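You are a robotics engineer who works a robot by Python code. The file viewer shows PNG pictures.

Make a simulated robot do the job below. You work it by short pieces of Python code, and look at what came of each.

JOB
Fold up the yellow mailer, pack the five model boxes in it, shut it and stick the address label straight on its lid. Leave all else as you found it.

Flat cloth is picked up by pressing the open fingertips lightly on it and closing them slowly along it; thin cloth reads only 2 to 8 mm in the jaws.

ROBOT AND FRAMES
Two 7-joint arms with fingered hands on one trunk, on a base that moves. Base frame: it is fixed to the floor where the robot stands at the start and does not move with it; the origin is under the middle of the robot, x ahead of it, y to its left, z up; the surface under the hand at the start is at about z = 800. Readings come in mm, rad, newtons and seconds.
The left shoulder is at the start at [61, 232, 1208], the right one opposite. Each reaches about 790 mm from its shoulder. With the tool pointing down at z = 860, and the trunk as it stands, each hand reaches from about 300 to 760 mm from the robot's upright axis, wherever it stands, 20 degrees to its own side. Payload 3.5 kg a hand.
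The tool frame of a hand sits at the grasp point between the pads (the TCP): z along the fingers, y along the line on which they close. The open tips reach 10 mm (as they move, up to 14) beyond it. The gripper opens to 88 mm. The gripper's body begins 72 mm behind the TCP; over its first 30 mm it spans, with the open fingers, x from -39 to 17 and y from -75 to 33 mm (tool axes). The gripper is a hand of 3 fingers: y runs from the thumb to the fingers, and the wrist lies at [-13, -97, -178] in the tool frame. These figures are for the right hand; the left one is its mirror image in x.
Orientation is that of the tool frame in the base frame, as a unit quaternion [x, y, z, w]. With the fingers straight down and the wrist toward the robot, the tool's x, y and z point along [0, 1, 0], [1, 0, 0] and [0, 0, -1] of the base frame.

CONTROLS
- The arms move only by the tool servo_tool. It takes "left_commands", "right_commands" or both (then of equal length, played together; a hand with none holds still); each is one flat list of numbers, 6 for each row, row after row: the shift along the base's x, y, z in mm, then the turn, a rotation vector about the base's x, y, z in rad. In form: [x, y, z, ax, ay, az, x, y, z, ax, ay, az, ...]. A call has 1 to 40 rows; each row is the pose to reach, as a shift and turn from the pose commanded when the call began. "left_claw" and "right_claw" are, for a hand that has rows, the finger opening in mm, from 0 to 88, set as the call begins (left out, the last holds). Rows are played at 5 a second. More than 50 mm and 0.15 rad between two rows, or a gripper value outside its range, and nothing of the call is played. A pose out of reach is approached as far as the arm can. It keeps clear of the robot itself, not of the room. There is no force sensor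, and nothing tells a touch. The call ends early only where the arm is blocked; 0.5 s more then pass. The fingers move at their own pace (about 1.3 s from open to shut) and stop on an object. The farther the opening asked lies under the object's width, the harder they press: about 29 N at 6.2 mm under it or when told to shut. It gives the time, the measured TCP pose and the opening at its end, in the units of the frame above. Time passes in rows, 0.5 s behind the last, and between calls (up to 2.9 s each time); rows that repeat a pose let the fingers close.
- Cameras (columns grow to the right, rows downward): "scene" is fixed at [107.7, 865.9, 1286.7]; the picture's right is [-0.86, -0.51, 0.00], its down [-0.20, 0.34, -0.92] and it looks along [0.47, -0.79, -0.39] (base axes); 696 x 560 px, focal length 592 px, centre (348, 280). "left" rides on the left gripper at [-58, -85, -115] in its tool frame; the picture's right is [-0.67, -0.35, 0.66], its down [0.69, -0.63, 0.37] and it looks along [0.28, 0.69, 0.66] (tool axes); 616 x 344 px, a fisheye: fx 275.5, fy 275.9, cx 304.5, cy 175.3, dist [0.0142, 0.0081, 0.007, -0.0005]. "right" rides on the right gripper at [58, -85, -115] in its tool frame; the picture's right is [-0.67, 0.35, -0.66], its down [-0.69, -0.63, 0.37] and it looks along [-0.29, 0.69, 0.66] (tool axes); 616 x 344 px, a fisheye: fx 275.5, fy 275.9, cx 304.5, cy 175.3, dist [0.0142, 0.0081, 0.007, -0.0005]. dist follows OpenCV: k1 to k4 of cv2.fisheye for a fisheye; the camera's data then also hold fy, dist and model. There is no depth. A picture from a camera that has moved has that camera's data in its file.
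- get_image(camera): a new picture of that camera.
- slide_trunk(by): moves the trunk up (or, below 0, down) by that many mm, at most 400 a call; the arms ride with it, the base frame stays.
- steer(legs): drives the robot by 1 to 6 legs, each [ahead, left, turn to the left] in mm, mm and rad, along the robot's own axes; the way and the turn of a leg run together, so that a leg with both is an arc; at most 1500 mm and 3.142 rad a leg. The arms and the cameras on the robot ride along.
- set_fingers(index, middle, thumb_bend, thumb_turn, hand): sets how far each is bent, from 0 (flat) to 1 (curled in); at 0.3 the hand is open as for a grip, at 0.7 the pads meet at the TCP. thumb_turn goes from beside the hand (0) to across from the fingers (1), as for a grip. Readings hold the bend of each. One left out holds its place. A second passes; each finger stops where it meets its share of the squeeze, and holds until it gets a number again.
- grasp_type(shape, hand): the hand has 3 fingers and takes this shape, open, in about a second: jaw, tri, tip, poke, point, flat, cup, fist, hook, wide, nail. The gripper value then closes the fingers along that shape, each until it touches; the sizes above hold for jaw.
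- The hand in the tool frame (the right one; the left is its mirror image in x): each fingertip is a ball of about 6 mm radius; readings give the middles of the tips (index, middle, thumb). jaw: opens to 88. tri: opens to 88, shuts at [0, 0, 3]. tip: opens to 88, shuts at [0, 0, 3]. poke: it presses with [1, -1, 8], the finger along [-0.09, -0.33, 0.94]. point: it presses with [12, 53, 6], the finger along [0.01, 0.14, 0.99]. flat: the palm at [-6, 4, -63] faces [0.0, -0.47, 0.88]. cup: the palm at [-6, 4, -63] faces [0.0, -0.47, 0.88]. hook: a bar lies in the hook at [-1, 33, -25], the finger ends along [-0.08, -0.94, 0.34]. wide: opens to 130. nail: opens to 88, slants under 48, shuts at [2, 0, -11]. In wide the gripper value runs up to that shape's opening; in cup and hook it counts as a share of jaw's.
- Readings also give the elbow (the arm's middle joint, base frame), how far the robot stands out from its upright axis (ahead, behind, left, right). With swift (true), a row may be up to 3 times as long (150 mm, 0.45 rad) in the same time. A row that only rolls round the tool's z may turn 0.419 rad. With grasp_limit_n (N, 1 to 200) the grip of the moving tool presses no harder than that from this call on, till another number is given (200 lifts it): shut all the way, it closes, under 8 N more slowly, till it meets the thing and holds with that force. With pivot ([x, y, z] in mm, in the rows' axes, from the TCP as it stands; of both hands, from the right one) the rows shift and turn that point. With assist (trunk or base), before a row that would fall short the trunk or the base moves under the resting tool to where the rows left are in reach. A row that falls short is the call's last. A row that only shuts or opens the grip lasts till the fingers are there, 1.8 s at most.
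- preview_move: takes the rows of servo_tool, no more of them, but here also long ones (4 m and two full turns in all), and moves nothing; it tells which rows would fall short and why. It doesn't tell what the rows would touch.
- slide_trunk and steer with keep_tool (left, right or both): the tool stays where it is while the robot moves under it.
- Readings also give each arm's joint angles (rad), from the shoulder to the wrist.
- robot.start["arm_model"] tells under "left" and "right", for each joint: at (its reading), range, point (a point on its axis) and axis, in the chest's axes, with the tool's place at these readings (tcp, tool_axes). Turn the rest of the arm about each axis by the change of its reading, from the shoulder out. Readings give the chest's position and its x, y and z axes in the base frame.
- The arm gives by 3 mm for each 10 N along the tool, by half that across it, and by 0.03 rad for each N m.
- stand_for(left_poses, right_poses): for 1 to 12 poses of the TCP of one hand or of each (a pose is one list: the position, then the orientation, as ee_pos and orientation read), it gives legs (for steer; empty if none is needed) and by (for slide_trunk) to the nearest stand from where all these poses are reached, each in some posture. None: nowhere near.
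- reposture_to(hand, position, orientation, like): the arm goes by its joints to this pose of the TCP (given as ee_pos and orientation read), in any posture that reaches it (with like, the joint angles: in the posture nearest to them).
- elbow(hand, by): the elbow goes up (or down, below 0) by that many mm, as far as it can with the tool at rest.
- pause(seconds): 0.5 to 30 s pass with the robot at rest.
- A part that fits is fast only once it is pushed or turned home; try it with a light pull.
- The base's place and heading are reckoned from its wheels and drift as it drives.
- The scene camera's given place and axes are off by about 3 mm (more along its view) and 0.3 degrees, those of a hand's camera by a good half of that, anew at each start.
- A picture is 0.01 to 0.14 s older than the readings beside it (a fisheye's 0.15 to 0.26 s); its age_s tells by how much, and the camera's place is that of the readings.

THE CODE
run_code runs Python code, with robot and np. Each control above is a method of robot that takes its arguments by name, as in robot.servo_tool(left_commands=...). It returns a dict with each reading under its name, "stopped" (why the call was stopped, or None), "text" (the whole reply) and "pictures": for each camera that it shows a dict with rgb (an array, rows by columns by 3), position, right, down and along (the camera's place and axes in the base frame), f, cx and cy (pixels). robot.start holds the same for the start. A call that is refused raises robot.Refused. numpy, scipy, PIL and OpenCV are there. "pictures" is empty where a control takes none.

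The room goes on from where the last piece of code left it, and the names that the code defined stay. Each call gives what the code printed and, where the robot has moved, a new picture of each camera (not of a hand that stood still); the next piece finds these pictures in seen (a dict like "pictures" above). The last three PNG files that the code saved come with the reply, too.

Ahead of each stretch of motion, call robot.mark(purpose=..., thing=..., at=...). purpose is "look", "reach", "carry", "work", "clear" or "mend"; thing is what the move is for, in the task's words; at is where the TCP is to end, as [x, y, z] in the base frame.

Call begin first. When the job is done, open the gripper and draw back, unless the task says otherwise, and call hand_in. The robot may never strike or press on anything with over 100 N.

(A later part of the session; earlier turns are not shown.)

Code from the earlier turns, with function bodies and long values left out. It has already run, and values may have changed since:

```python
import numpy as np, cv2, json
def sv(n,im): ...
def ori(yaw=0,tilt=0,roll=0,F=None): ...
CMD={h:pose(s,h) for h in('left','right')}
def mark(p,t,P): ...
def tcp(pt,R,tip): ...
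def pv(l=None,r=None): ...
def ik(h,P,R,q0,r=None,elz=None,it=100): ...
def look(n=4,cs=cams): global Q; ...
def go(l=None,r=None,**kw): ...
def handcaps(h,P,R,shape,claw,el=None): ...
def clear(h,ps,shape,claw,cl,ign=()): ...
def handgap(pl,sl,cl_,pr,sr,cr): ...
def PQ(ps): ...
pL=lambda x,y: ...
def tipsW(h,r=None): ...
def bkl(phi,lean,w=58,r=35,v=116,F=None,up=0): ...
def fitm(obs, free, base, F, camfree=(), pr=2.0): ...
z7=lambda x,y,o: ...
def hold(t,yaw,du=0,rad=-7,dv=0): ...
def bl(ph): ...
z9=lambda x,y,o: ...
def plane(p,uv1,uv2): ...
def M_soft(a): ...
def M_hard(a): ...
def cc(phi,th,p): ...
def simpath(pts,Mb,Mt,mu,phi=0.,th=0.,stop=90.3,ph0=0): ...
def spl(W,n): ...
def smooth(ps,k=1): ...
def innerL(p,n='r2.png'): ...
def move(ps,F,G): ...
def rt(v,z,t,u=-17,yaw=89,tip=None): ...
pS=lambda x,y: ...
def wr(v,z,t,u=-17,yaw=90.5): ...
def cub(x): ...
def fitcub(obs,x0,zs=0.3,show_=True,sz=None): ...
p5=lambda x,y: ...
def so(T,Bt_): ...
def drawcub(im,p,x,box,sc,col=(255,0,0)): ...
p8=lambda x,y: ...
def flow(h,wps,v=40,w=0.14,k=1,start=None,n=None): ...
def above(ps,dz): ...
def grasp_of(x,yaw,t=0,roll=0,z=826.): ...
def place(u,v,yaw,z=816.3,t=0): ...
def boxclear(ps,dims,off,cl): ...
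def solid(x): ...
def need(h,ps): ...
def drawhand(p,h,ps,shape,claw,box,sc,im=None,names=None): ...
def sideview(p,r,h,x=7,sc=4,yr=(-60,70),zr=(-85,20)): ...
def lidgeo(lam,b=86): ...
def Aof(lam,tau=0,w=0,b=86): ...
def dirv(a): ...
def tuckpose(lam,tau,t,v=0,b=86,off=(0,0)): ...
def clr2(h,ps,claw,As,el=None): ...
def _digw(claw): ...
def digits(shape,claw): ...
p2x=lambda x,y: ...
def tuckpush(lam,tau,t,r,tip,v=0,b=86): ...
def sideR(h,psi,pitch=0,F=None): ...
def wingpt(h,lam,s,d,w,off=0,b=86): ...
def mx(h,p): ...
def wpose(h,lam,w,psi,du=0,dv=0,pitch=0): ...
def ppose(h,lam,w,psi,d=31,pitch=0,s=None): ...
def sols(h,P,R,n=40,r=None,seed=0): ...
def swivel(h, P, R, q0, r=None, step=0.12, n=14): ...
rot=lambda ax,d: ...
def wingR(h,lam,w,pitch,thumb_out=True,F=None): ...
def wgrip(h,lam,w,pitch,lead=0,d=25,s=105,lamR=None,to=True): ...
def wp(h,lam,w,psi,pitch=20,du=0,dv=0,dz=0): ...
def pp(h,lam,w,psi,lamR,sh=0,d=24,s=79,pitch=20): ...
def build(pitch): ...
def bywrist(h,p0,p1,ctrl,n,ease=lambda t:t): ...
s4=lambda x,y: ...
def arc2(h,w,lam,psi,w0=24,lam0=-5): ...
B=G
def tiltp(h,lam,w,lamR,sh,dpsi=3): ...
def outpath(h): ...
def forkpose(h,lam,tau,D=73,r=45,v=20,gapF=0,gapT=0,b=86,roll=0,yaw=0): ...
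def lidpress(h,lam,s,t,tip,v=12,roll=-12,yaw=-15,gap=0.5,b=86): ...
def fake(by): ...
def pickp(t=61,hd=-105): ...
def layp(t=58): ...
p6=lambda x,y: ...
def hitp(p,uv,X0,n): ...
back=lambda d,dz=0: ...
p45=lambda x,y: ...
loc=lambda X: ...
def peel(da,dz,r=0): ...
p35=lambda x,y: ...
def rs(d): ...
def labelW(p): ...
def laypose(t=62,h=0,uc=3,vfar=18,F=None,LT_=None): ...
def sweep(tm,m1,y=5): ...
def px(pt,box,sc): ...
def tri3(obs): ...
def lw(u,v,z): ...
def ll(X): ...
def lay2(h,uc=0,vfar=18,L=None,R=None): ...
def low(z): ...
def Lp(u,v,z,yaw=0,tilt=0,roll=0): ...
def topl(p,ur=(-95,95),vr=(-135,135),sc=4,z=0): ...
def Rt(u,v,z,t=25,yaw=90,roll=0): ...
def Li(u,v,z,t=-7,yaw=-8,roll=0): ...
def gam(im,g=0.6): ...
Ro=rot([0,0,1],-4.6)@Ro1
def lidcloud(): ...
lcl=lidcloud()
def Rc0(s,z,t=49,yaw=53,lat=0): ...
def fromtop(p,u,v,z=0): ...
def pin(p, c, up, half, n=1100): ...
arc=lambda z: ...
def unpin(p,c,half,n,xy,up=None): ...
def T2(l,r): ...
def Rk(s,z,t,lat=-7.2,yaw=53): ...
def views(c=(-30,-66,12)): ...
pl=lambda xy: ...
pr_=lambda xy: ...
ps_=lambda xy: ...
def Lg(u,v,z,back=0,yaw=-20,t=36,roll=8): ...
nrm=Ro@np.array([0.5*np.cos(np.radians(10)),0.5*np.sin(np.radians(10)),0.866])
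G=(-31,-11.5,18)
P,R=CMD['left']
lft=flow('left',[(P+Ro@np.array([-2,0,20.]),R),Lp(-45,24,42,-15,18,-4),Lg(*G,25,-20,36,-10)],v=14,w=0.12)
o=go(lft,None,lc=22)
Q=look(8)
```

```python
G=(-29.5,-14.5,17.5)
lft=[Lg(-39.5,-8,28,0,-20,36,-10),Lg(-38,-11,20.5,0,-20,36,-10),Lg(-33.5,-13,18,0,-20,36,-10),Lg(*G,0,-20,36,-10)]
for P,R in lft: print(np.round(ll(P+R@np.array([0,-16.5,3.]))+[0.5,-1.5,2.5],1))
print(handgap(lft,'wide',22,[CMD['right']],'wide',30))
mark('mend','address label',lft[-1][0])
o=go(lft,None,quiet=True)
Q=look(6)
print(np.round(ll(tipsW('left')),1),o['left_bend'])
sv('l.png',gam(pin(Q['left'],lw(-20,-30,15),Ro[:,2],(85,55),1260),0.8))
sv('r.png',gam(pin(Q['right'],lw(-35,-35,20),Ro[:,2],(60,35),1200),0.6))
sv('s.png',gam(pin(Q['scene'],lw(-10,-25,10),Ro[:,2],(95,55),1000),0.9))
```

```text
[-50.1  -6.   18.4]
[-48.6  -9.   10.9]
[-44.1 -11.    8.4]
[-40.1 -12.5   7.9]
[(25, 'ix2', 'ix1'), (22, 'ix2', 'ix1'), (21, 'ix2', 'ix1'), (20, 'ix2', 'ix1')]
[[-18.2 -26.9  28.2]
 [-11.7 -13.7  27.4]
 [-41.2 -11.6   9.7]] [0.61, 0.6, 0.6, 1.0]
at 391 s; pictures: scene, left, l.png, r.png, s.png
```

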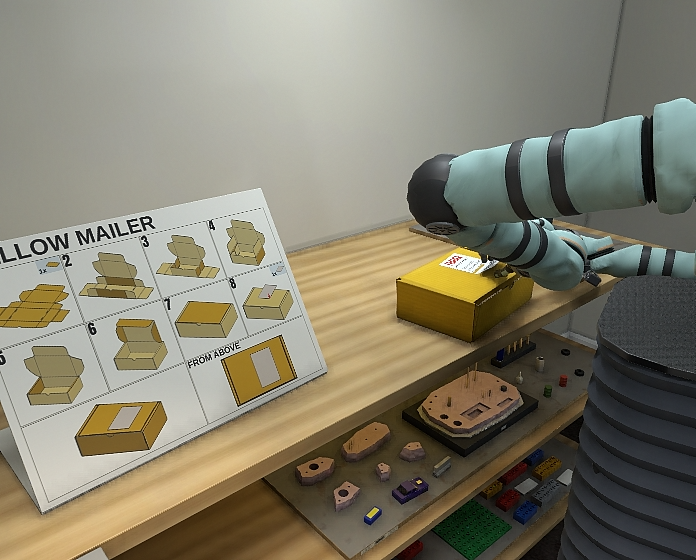

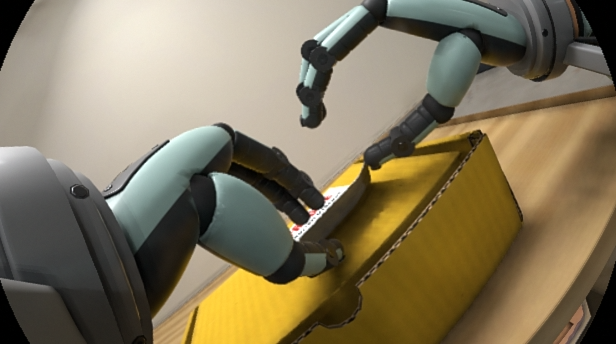

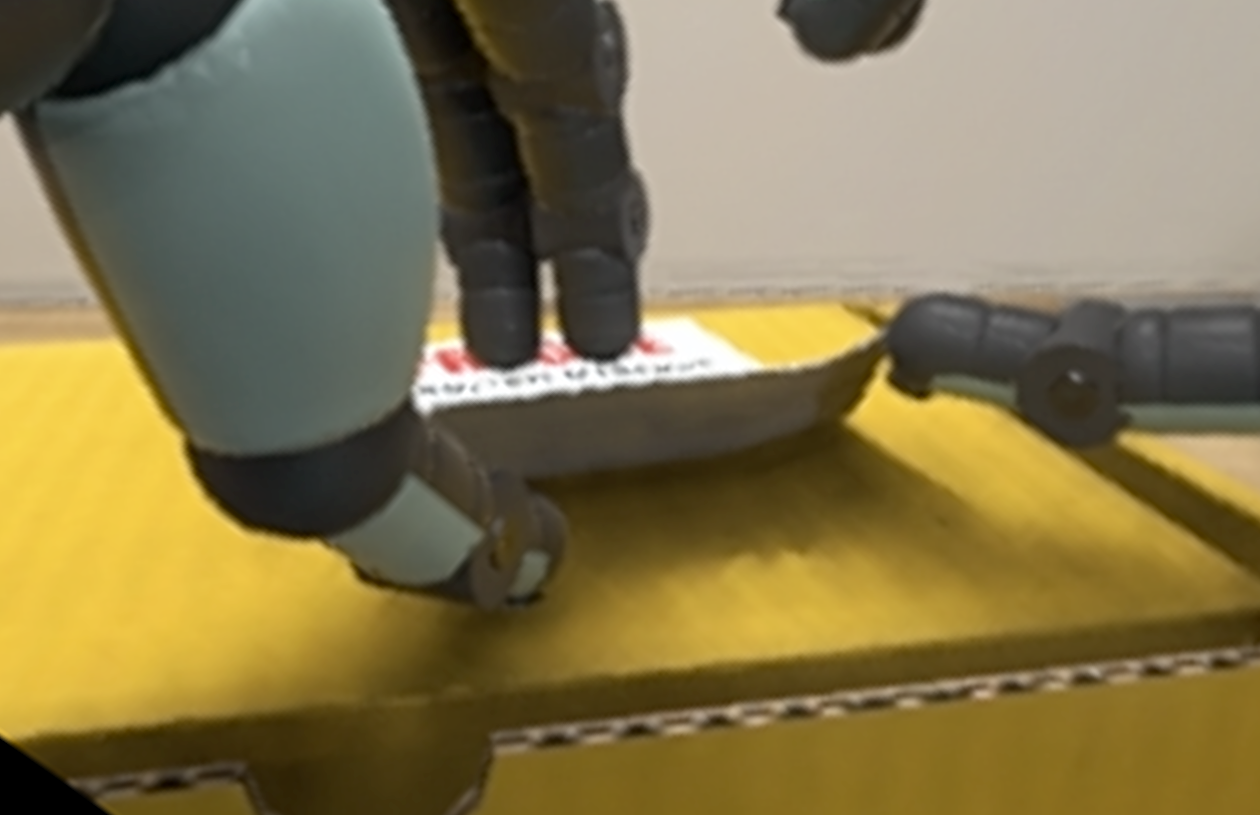

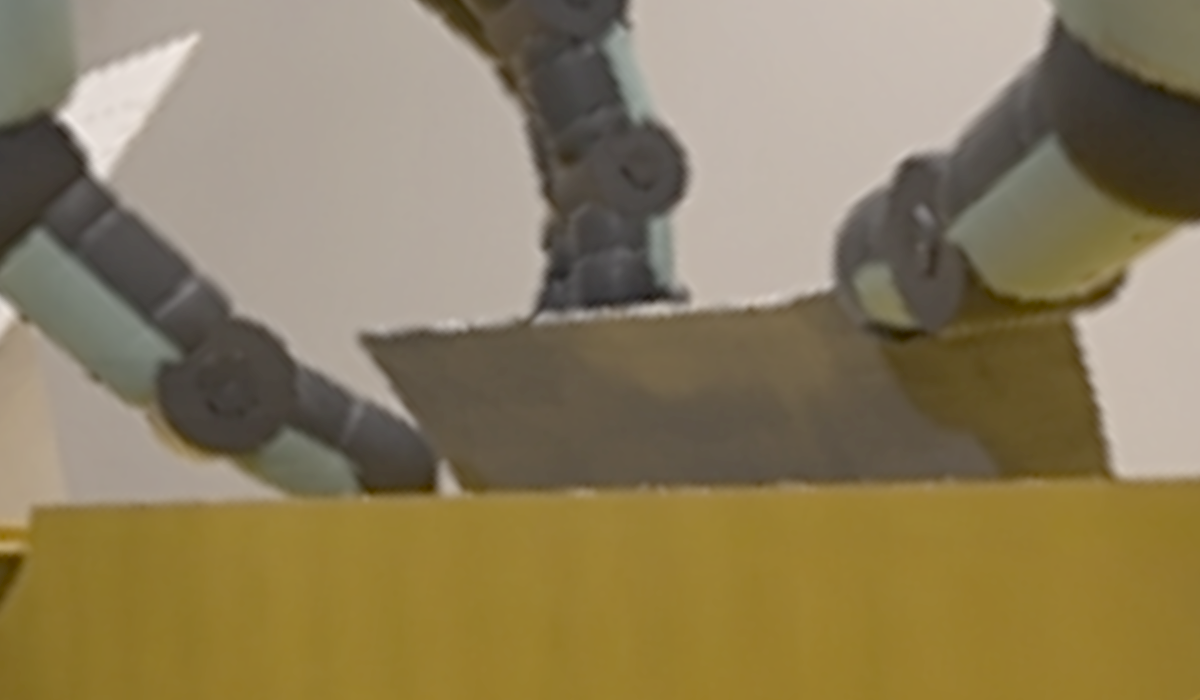

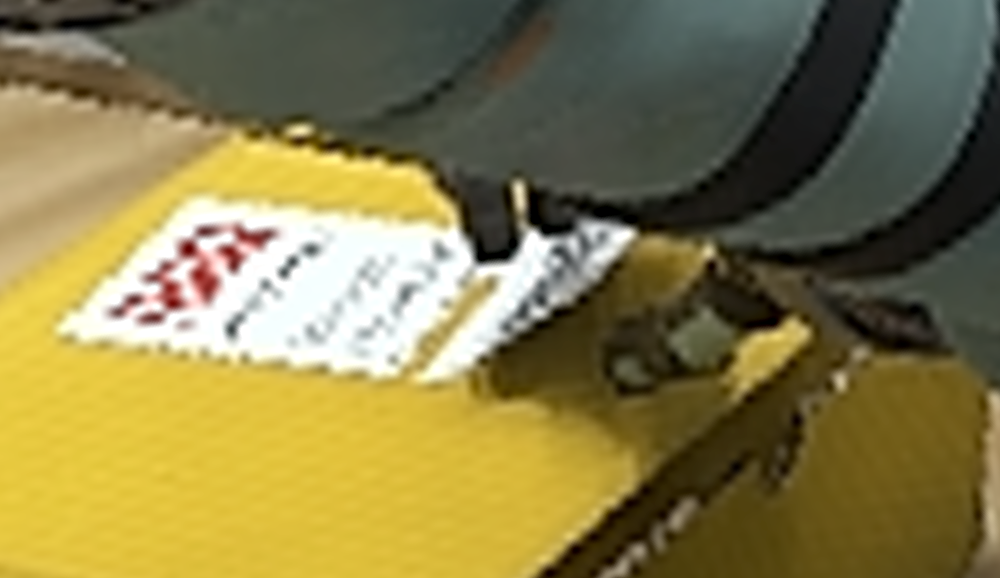

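```python
o=go([CMD['left']],None,lc=0,grasp_limit_n=15)
Q=look(6)
print(np.round(ll(tipsW('left')),1),o['left_bend'])
sv('l.png',gam(pin(Q['left'],lw(-20,-30,15),Ro[:,2],(85,55),1260),0.8))
sv('r.png',gam(pin(Q['right'],lw(-35,-35,20),Ro[:,2],(60,35),1200),0.6))
sv('s.png',gam(pin(Q['scene'],lw(-10,-25,10),Ro[:,2],(95,55),1000),0.9))
```

```text
t 392.8 stopped None
left tcp(box) [-21.3 -13.2  91.5] err [ 0.1 -1.4  2.7] [-0.  -0.1  0.1] w 0.0 wide [0.7, 0.7, 0.7, 1.0]
   tips tool [[-4.9, 7.7, 1.7], [9.1, 4.7, 4.0], [0.0, -3.7, 1.9]] box [[-17.5, -20.7, 95.5], [-11.3, -8.7, 90.1], [-23.0, -12.7, 87.8]]
   q [1.443, 0.29, -1.878, 1.915, 0.14, -1.543, 2.576] elbow [352.5, 219.6, 1111.2]
right tcp(box) [-27.  -61.7 119.4] err [ 0.7  0.8 -0.2] [ 0.3 -0.   0.1] w 30.0 wide [0.56, 0.56, 0.57, 1.0]
   tips tool [[4.3, 21.2, 3.9], [-9.2, 20.4, 3.4], [-1.2, -22.1, 2.6]] box [[-23.8, -51.3, 138.5], [-14.3, -60.9, 138.1], [-28.4, -65.7, 97.5]]
   q [-0.267, 0.323, 0.002, 1.953, -0.967, 0.89, 0.925] elbow [-44.6, -335.0, 907.2]
chest [2.8, -2.1, 1182.5] [-1.4, 4.1, 0.002]
[[-24.6 -23.   24. ]
 [-19.7 -10.5  18.5]
 [-31.1 -15.5  16.5]] [0.7, 0.7, 0.7, 1.0]
at 393 s; pictures: scene, left, l.png, r.png, s.png
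```

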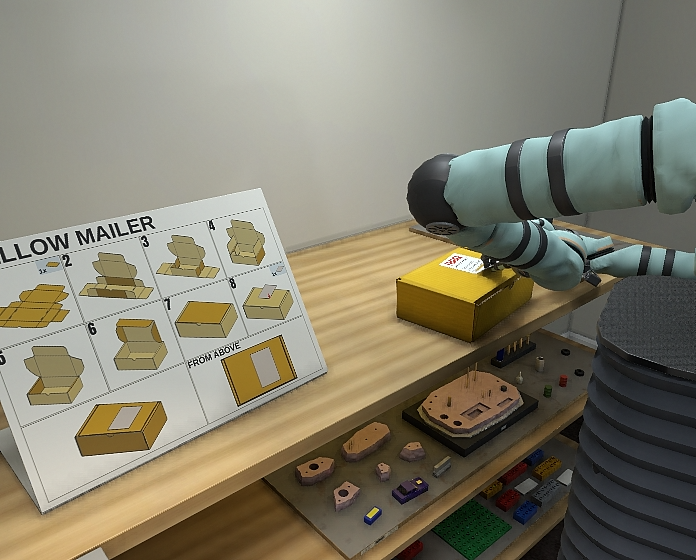

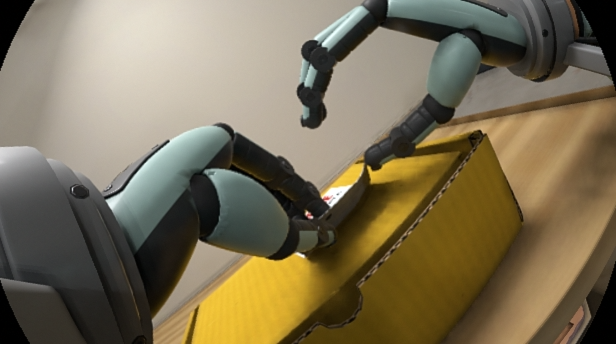

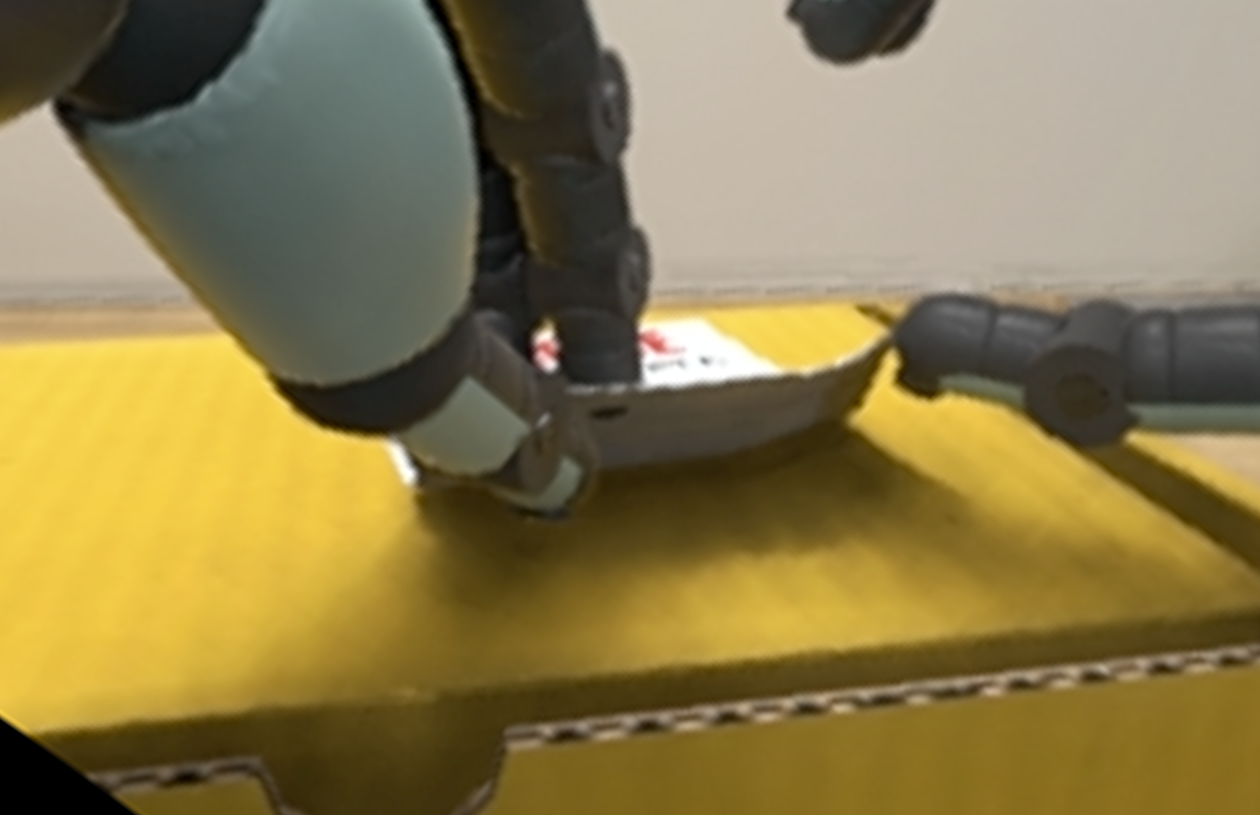

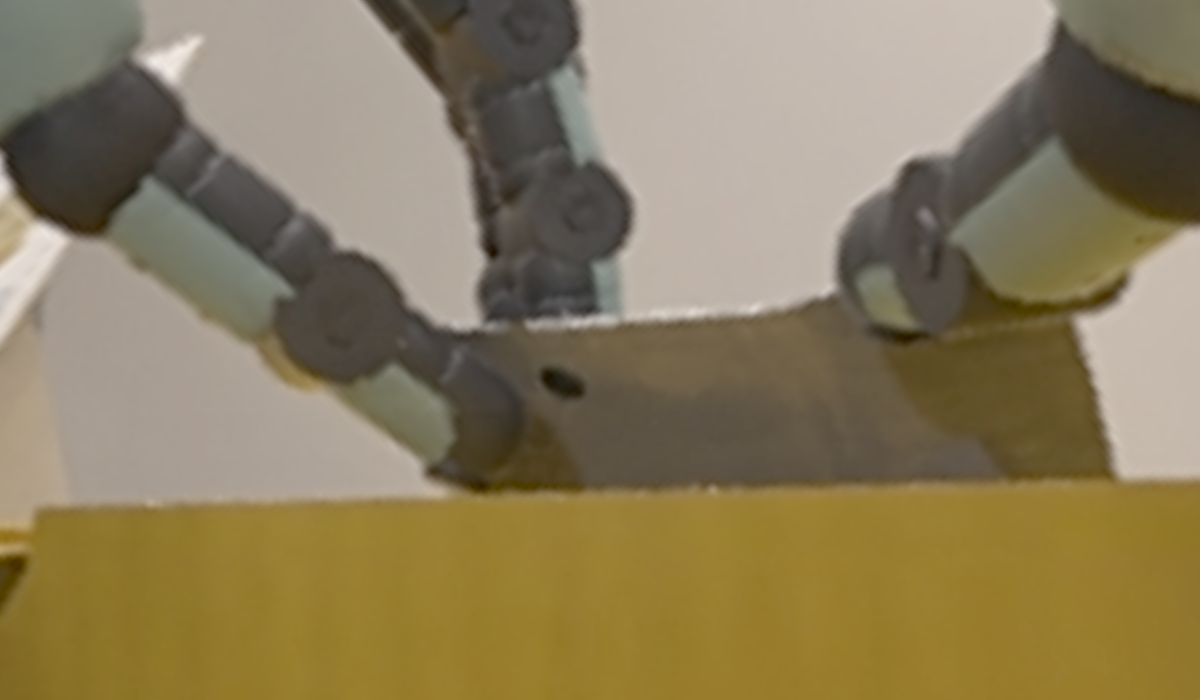

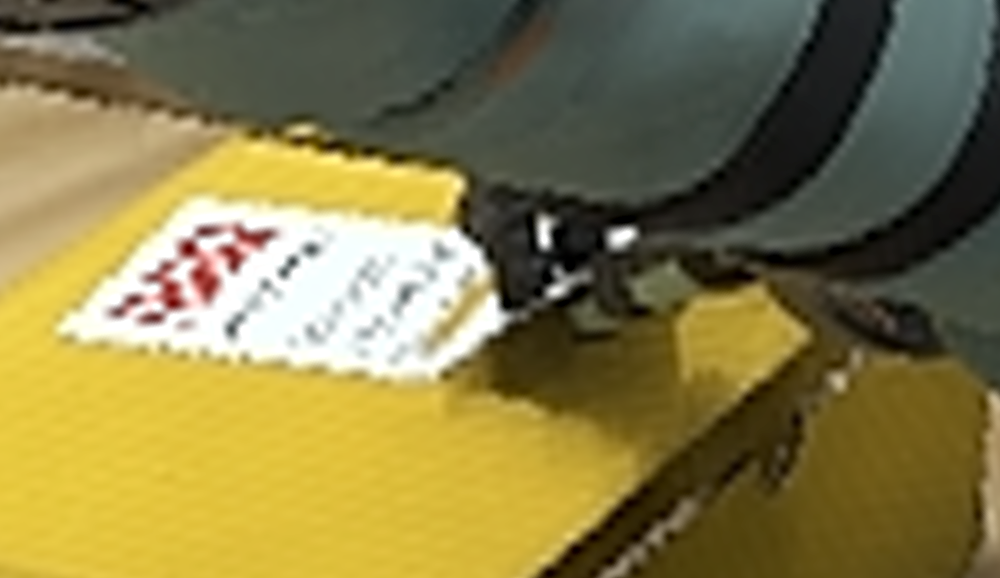

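```python
rr=[Rk(14,21,67),Rk(5,14,61,lat=-11,yaw=58),Rt(-46,-91,12,55,63),Rt(-45,-90,6,50,68),Rt(-45,-90,3.5,49,68)]
P,R=CMD['left']; ea=Ro@np.array([np.cos(np.radians(10)),np.sin(np.radians(10)),0]); ez=Ro[:,2]
peel=lambda d: (P+ea*0.357*(d-25)+ez*0.766*(d-25),R)
lft=[CMD['left']]*4+[peel(d) for d in (30,38,46,54,62,70)]
print(pv(lft,rr)); print(handgap(lft,'wide',0,rr,'wide',30)); print(clear('right',rr,'wide',30,lcl,ign=('th1',)))
mark('mend','address label',lft[-1][0])
o=go(lft,rr)
Q=look(6)
sv('l.png',gam(pin(Q['left'],lw(10,-30,25),Ro[:,2],(95,65),1200),0.8))
sv('r.png',gam(pin(Q['right'],lw(10,-25,25),Ro[:,2],(90,50),1200),0.7))
sv('s.png',gam(pin(Q['scene'],lw(0,-15,10),Ro[:,2],(125,85),1000),0.9))
```

```text
every row is in reach
[(27, 'ix2', 'ix1'), (31, 'ix2', 'ix1'), (35, 'ix2', 'ix1'), (31, 'ix1', 'ix1'), (31, 'ix1', 'ix1'), (32, 'ix1', 'ix1'), (33, 'ix1', 'ix1'), (35, 'ix1', 'ix1'), (38, 'ix1', 'md1'), (41, 'ix1', 'md1')]
[(20, 'th3', np.str_('top')), (13, 'th2', np.str_('top')), (7, 'th2', np.str_('top')), (3, 'th2', np.str_('top')), (1, 'th2', np.str_('top'))]
t 395.3 stopped None
left tcp(box) [ -5.8 -12.9 125.8] err [ 0.6 -2.5  2. ] [ 0.   0.1 -0. ] w 0.0 wide [0.71, 0.7, 0.7, 1.0]
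   tips tool [[-3.7, 6.3, 2.0], [8.7, 4.1, 2.4], [0.0, -3.7, 1.9]] box [[-2.3, -19.0, 128.5], [2.7, -7.9, 125.3], [-7.6, -12.4, 122.1]]
   q [1.522, 0.34, -1.827, 1.958, 0.206, -1.497, 2.539] elbow [361.3, 223.6, 1139.7]
right tcp(box) [-38.9 -75.5  94.9] err [-0.3 -0.3  2. ] [-0.1  0.3  0. ] w 28.0 wide [0.56, 0.56, 0.58, 1.0]
   tips tool [[4.3, 21.2, 3.9], [-8.8, 20.9, 4.0], [0.6, -19.3, 2.6]] box [[-35.3, -58.5, 108.3], [-23.7, -64.6, 108.4], [-43.9, -84.9, 78.5]]
   q [-0.19, 0.777, -0.108, 2.026, -1.148, 0.766, 1.398] elbow [-10.5, -447.8, 967.3]
chest [2.7, -0.4, 1183.5] [-1.4, 4.1, 0.002]
at 395 s; pictures: scene, right, left, l.png, r.png, s.png
```

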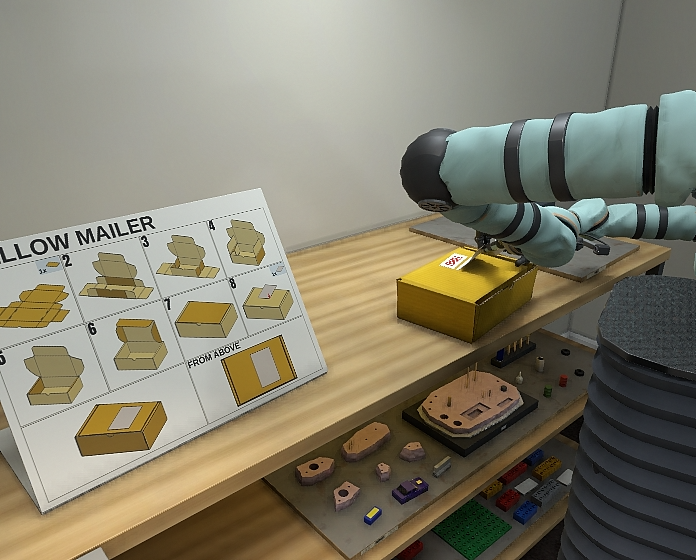

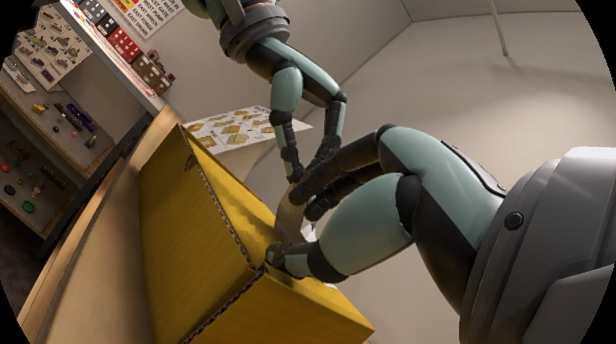

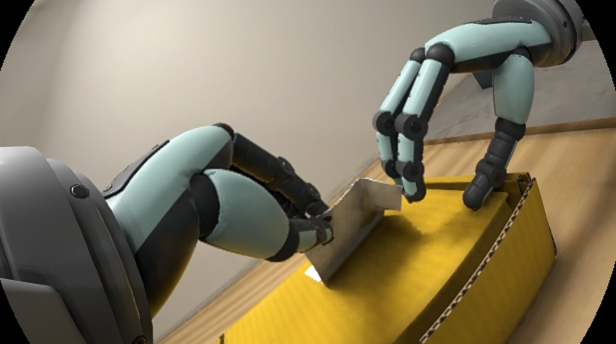

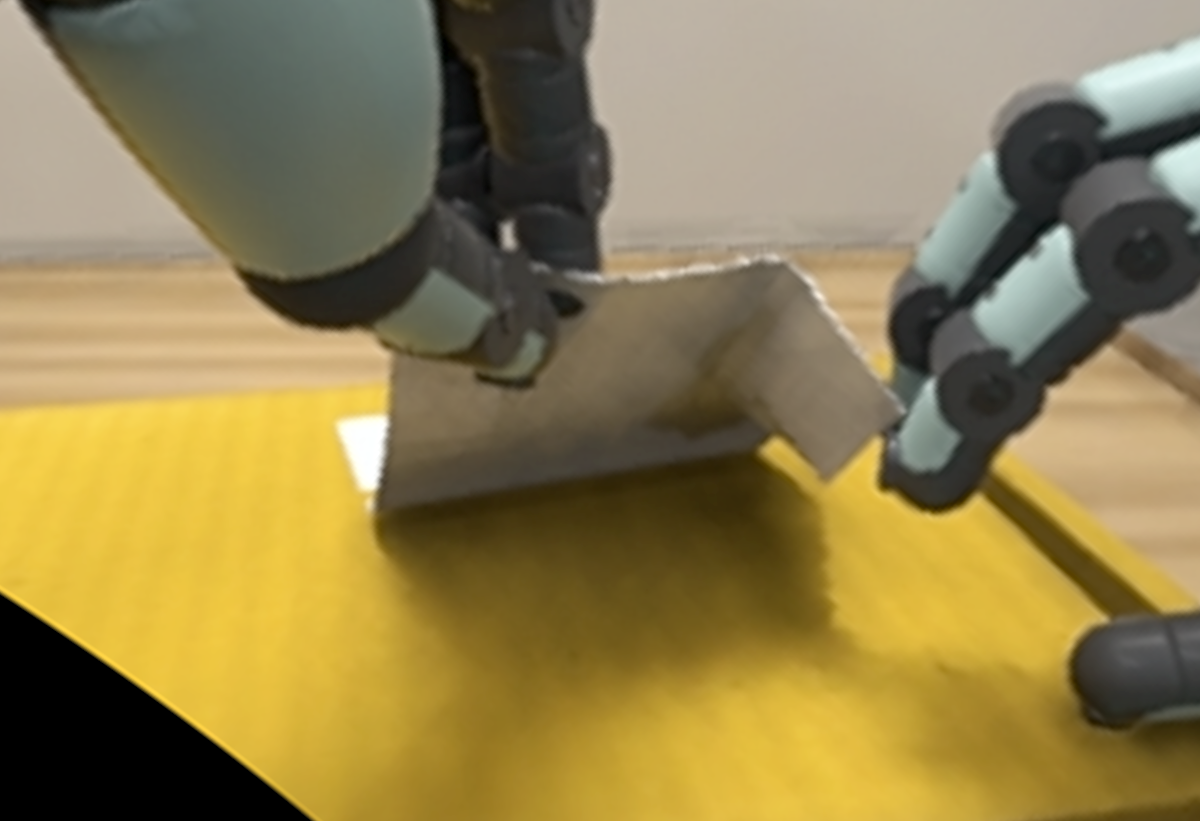

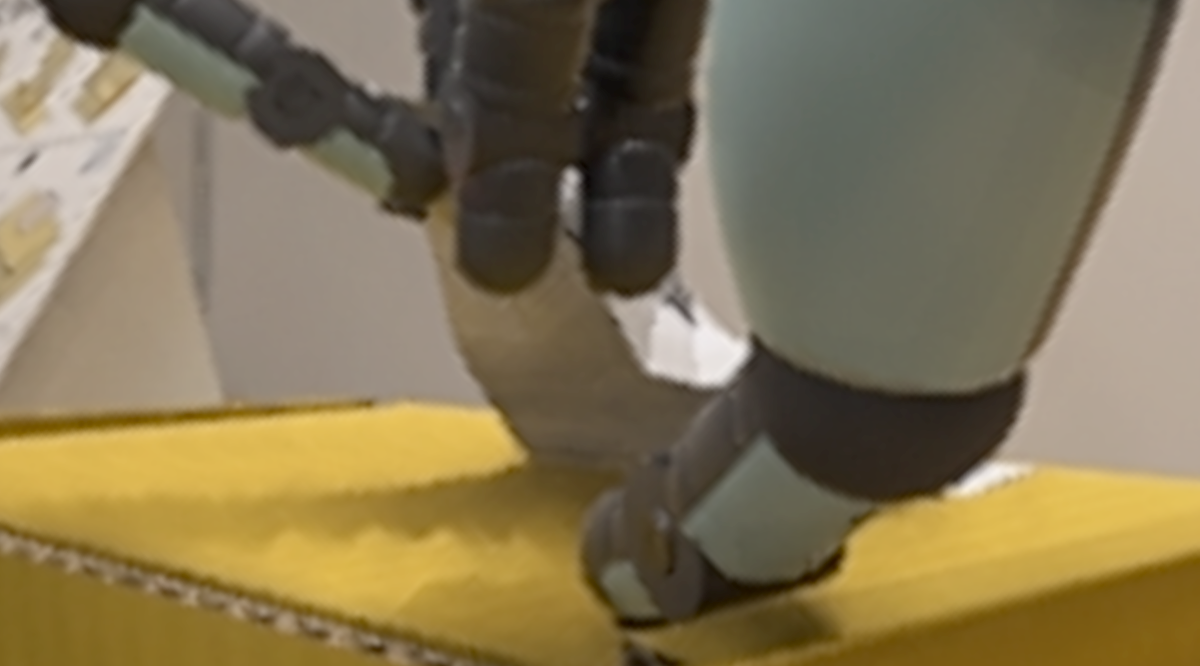

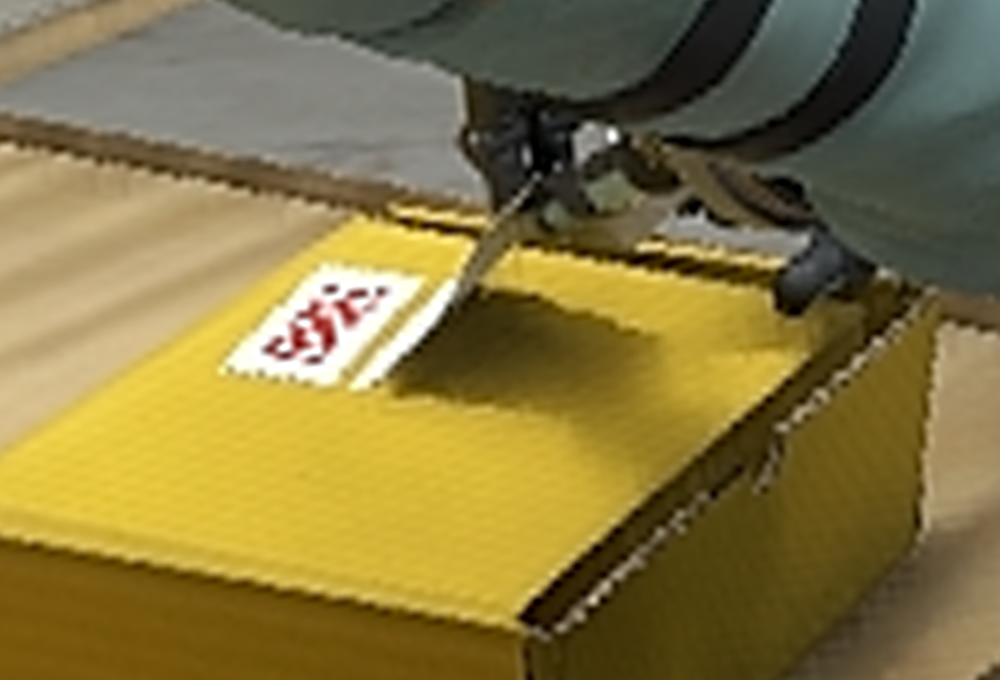

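```python
def Rq(u,v,z,t,yaw,ty): return tcp(lw(u,v,z),Ro@B.R.T@ori(yaw,t,0,B),np.array([0,ty,3.]))
rr=[Rq(-46,-92,8,46,68,-16),Rq(-48,-93,8,43,68,-9),Rq(-49,-93,7,40,68,-5),Rq(-49,-93,5.5,40,68,-5)]
print(clear('right',rr,'wide',[20,6,0,0],lcl,ign=('th1',)))
print({n:(np.round(ll(a)),np.round(ll(b)),rd) for n,(a,b,rd) in handcaps('right',*rr[-1],'wide',0).items() if n[:2] in ('ix','md','th')})
mark('mend','address label',rr[-1][0])
o=go(None,rr,rc=0,grasp_limit_n=200)
Q=look(6)
sv('l.png',gam(pin(Q['left'],lw(10,-30,25),Ro[:,2],(95,65),1200),0.8))
sv('r.png',gam(pin(Q['right'],lw(10,-25,25),Ro[:,2],(90,50),1200),0.7))
sv('s.png',gam(pin(Q['scene'],lw(0,-15,10),Ro[:,2],(125,85),1000),0.9))
```

```text
[(4, 'th2', np.str_('top')), (3, 'th2', np.str_('top')), (2, 'th2', np.str_('top')), (0, 'th2', np.str_('top'))]
{'ix1': (array([-50., -83.,  13.]), array([-52., -82.,  49.]), 7), 'ix2': (array([-52., -82.,  49.]), array([ -65., -105.,   76.]), 9), 'th1': (array([-50., -94.,   6.]), array([ -56., -111.,   14.]), 7), 'th2': (array([ -56., -111.,   14.]), array([ -64., -130.,   30.]), 9), 'th3': (array([ -64., -130.,   30.]), array([ -72., -145.,   50.]), 14), 'md1': (array([-38., -88.,  13.]), array([-36., -88.,  49.]), 7), 'md2': (array([-36., -88.,  49.]), array([ -44., -114.,   76.]), 9)}
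t 396.6 stopped None
left tcp(box) [ -5.9 -13.3 125.8] err [ 0.5 -2.9  2. ] [0.1 0.  0. ] w 0.0 wide [0.71, 0.71, 0.7, 1.0]
   tips tool [[-3.7, 6.3, 2.0], [8.7, 4.1, 2.4], [0.0, -3.7, 1.9]] box [[-2.4, -19.4, 128.5], [2.7, -8.3, 125.3], [-7.6, -12.8, 122.1]]
   q [1.52, 0.342, -1.827, 1.962, 0.206, -1.501, 2.541] elbow [362.7, 226.8, 1138.6]
right tcp(box) [-46.8 -87.3  82.2] err [ 0.2 -0.9  0.4] [ 0.1 -0.1 -0.3] w 0.2 wide [0.69, 0.7, 0.7, 1.0]
   tips tool [[4.8, 4.5, 3.6], [-8.8, 4.4, 4.5], [0.5, -1.8, 2.1]] box [[-48.4, -80.0, 82.3], [-36.1, -85.9, 81.9], [-47.2, -87.1, 79.4]]
   q [-0.206, 0.911, -0.152, 2.084, -1.234, 0.653, 1.58] elbow [-3.6, -475.3, 996.0]
chest [3.6, -1.0, 1182.6] [-1.4, 4.1, 0.002]
at 397 s; pictures: scene, right, l.png, r.png, s.png
```

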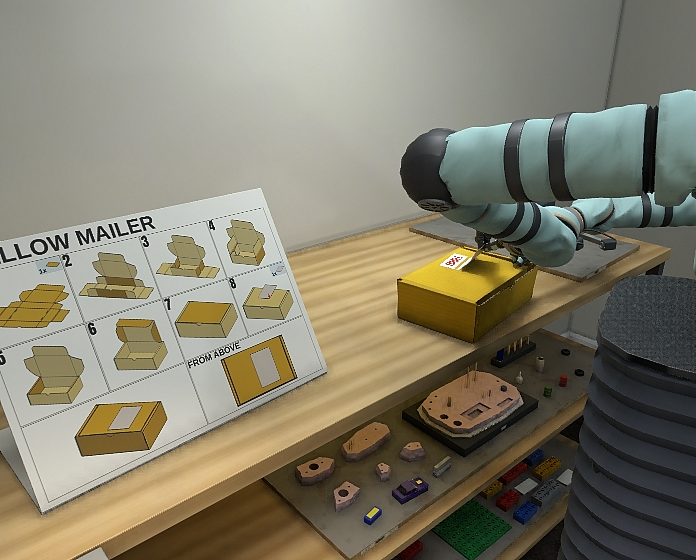

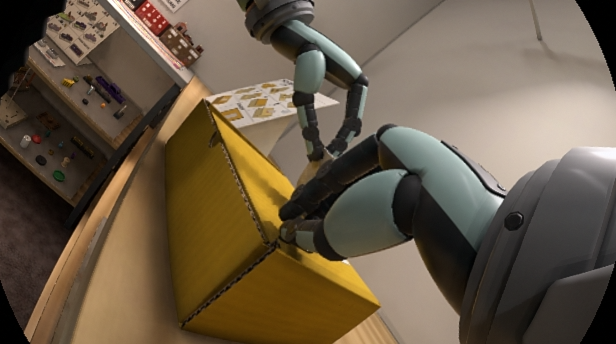

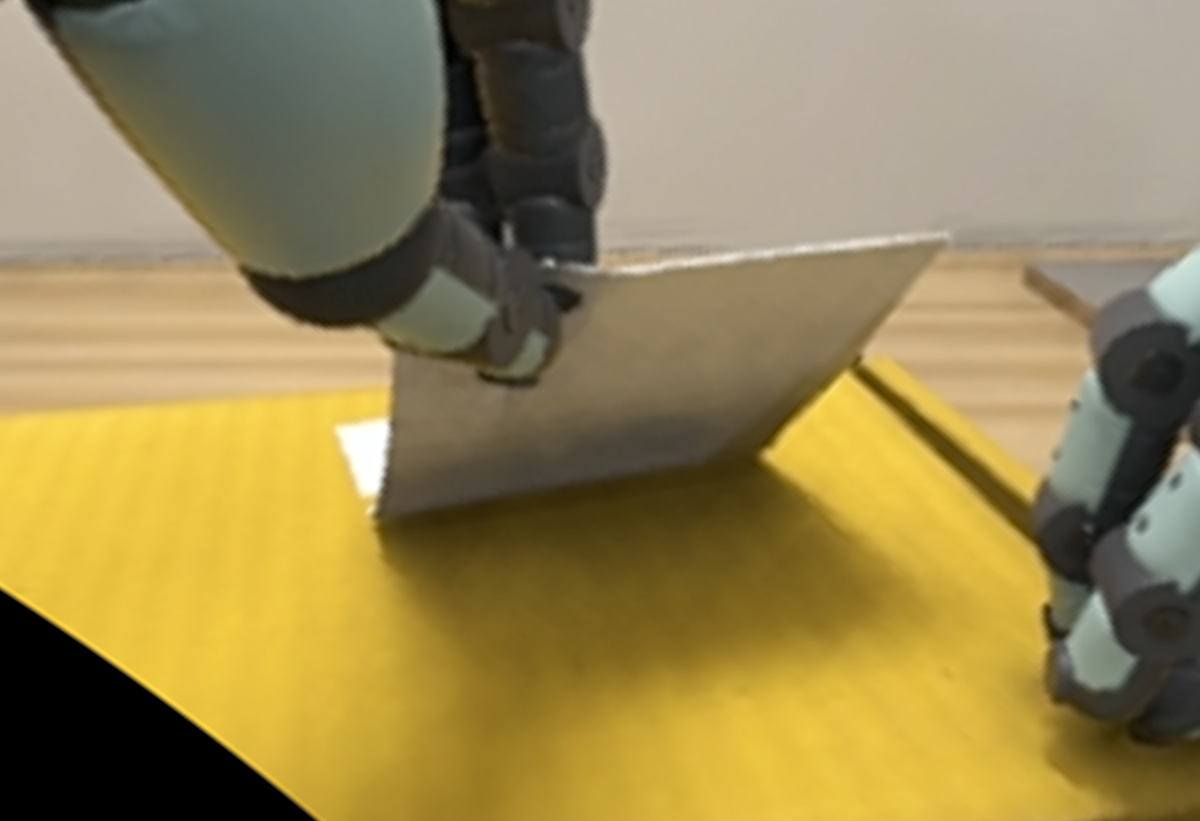

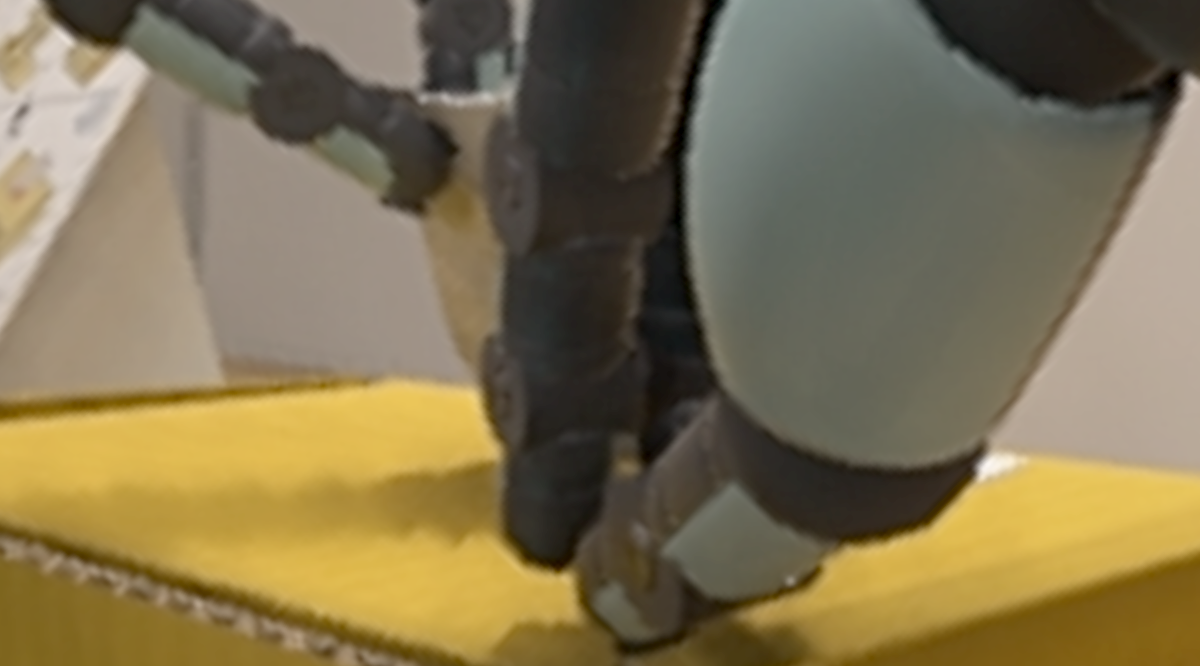

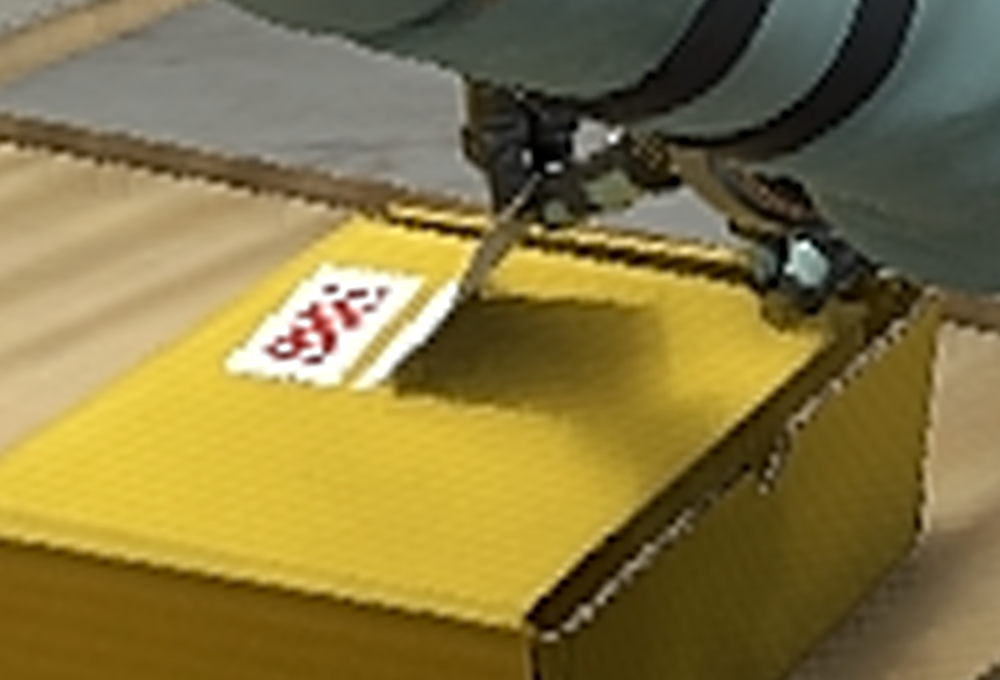

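```python
lft=[peel(d) for d in (78,86,94,101)]
mark('mend','address label',lft[-1][0])
o=go(lft,None)
Q=look(6)
def v3():
    sv('l.png',gam(pin(Q['left'],lw(20,-25,30),Ro[:,2],(105,75),1200),0.8))
    sv('r.png',gam(pin(Q['right'],lw(20,-25,30),Ro[:,2],(100,60),1000),0.7))
    sv('s.png',gam(pin(Q['scene'],lw(0,-15,20),Ro[:,2],(125,85),1000),0.9))
v3()
```

```text
t 397.9 stopped None
left tcp(box) [  3.7 -11.2 147.9] err [-0.2 -1.8  0.1] [0.  0.1 0.1] w 0.0 wide [0.71, 0.71, 0.7, 1.0]
   tips tool [[-3.7, 6.3, 2.0], [9.7, 2.8, 3.0], [0.0, -3.7, 1.9]] box [[7.3, -17.3, 150.6], [12.2, -5.1, 146.0], [2.0, -10.7, 144.2]]
   q [1.576, 0.37, -1.796, 1.979, 0.251, -1.466, 2.52] elbow [363.3, 228.5, 1161.1]
right tcp(box) [-47.8 -84.9  82.4] err [-0.8  1.6  0.6] [ 0.5 -0.2 -0.2] w 0.2 wide [0.72, 0.71, 0.7, 1.0]
   tips tool [[5.3, -1.6, 2.0], [-8.8, 0.9, 3.5], [-1.2, 2.8, 0.2]] box [[-52.4, -82.4, 79.7], [-38.5, -86.4, 80.6], [-45.7, -83.5, 84.1]]
   q [-0.204, 0.906, -0.154, 2.082, -1.232, 0.654, 1.574] elbow [-3.8, -474.8, 995.0]
chest [3.8, -0.8, 1183.0] [-1.4, 4.1, 0.002]
at 399 s; pictures: scene, left, l.png, r.png, s.png
```

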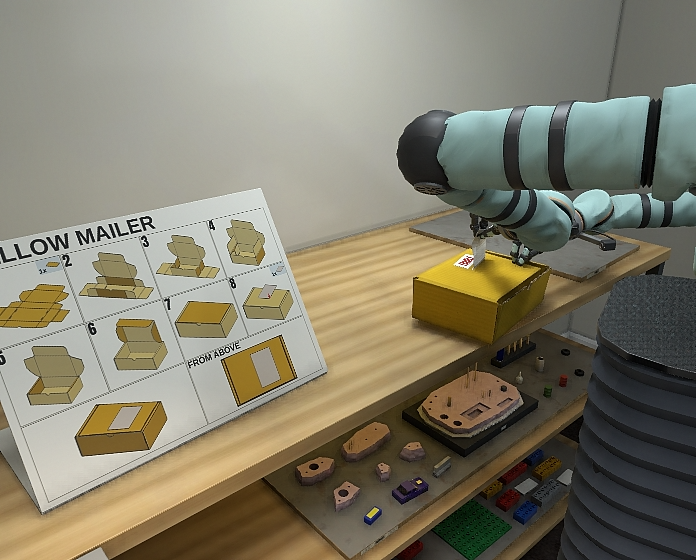

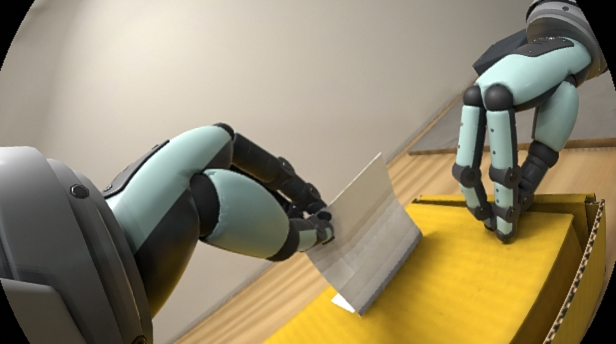

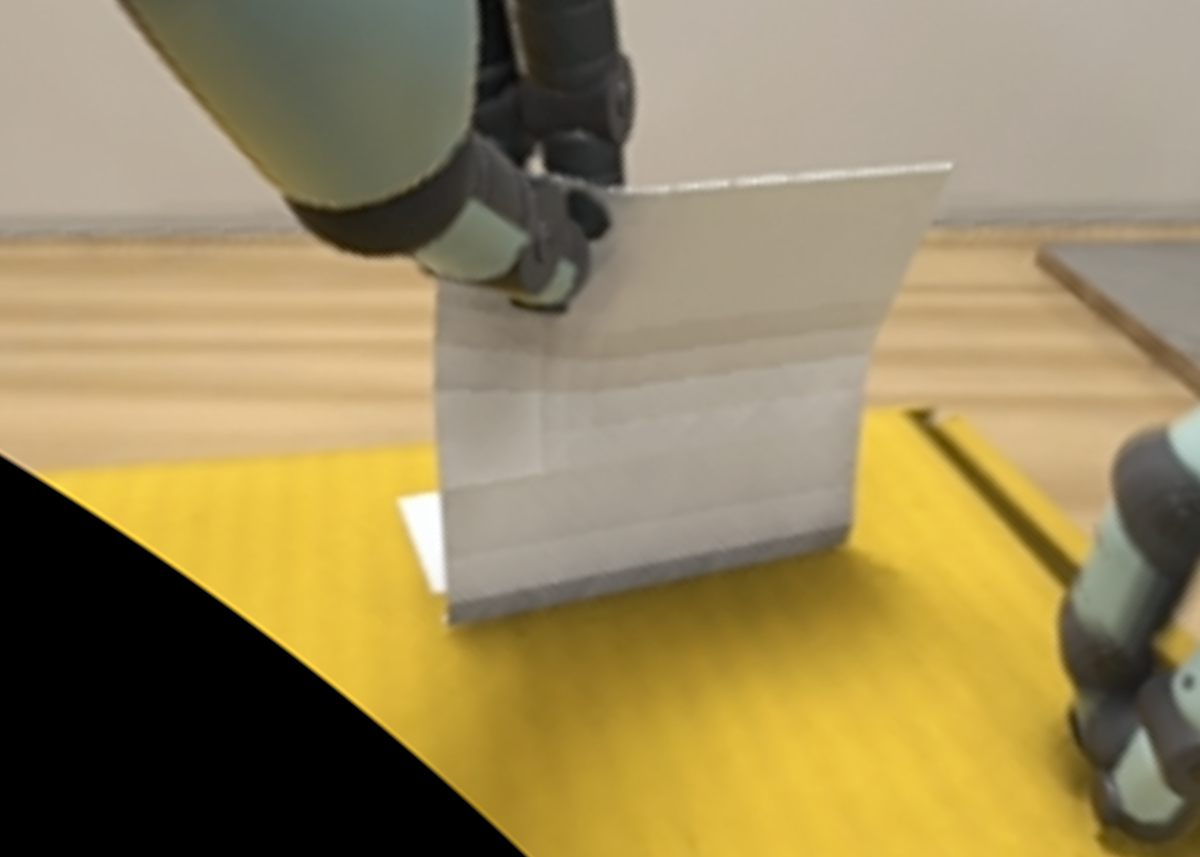

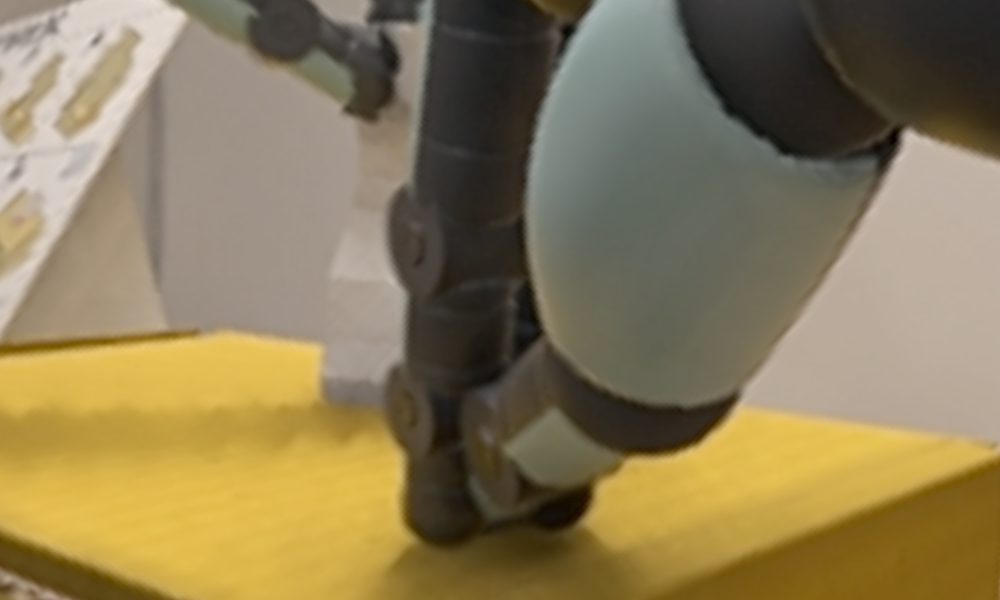

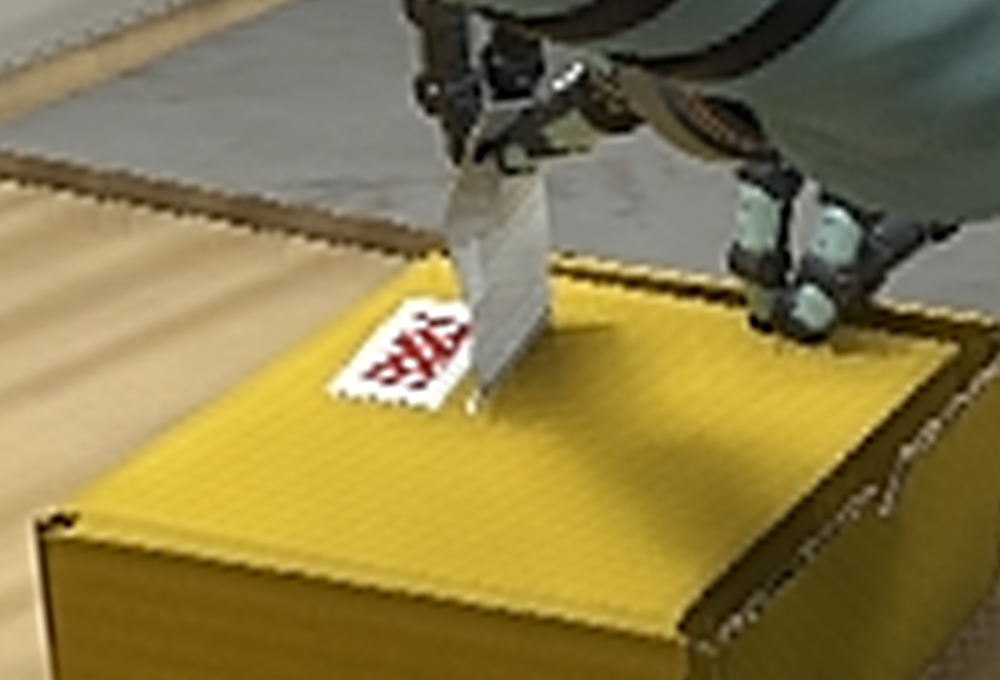

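```python
Q=look(8)
sv('s.png',gam(cv2.resize(Q['scene']['rgb'][210:365,390:590],None,fx=6,fy=6,interpolation=cv2.INTER_CUBIC),0.8))
sv('r.png',gam(cv2.resize(Q['right']['rgb'][60:344,80:420],None,fx=3.5,fy=3.5,interpolation=cv2.INTER_CUBIC),0.7))
sv('l.png',gam(cv2.resize(Q['left']['rgb'][120:344,250:616],None,fx=3.5,fy=3.5,interpolation=cv2.INTER_CUBIC),0.8))
```

```text
at 402 s; pictures: s.png, r.png, l.png
```

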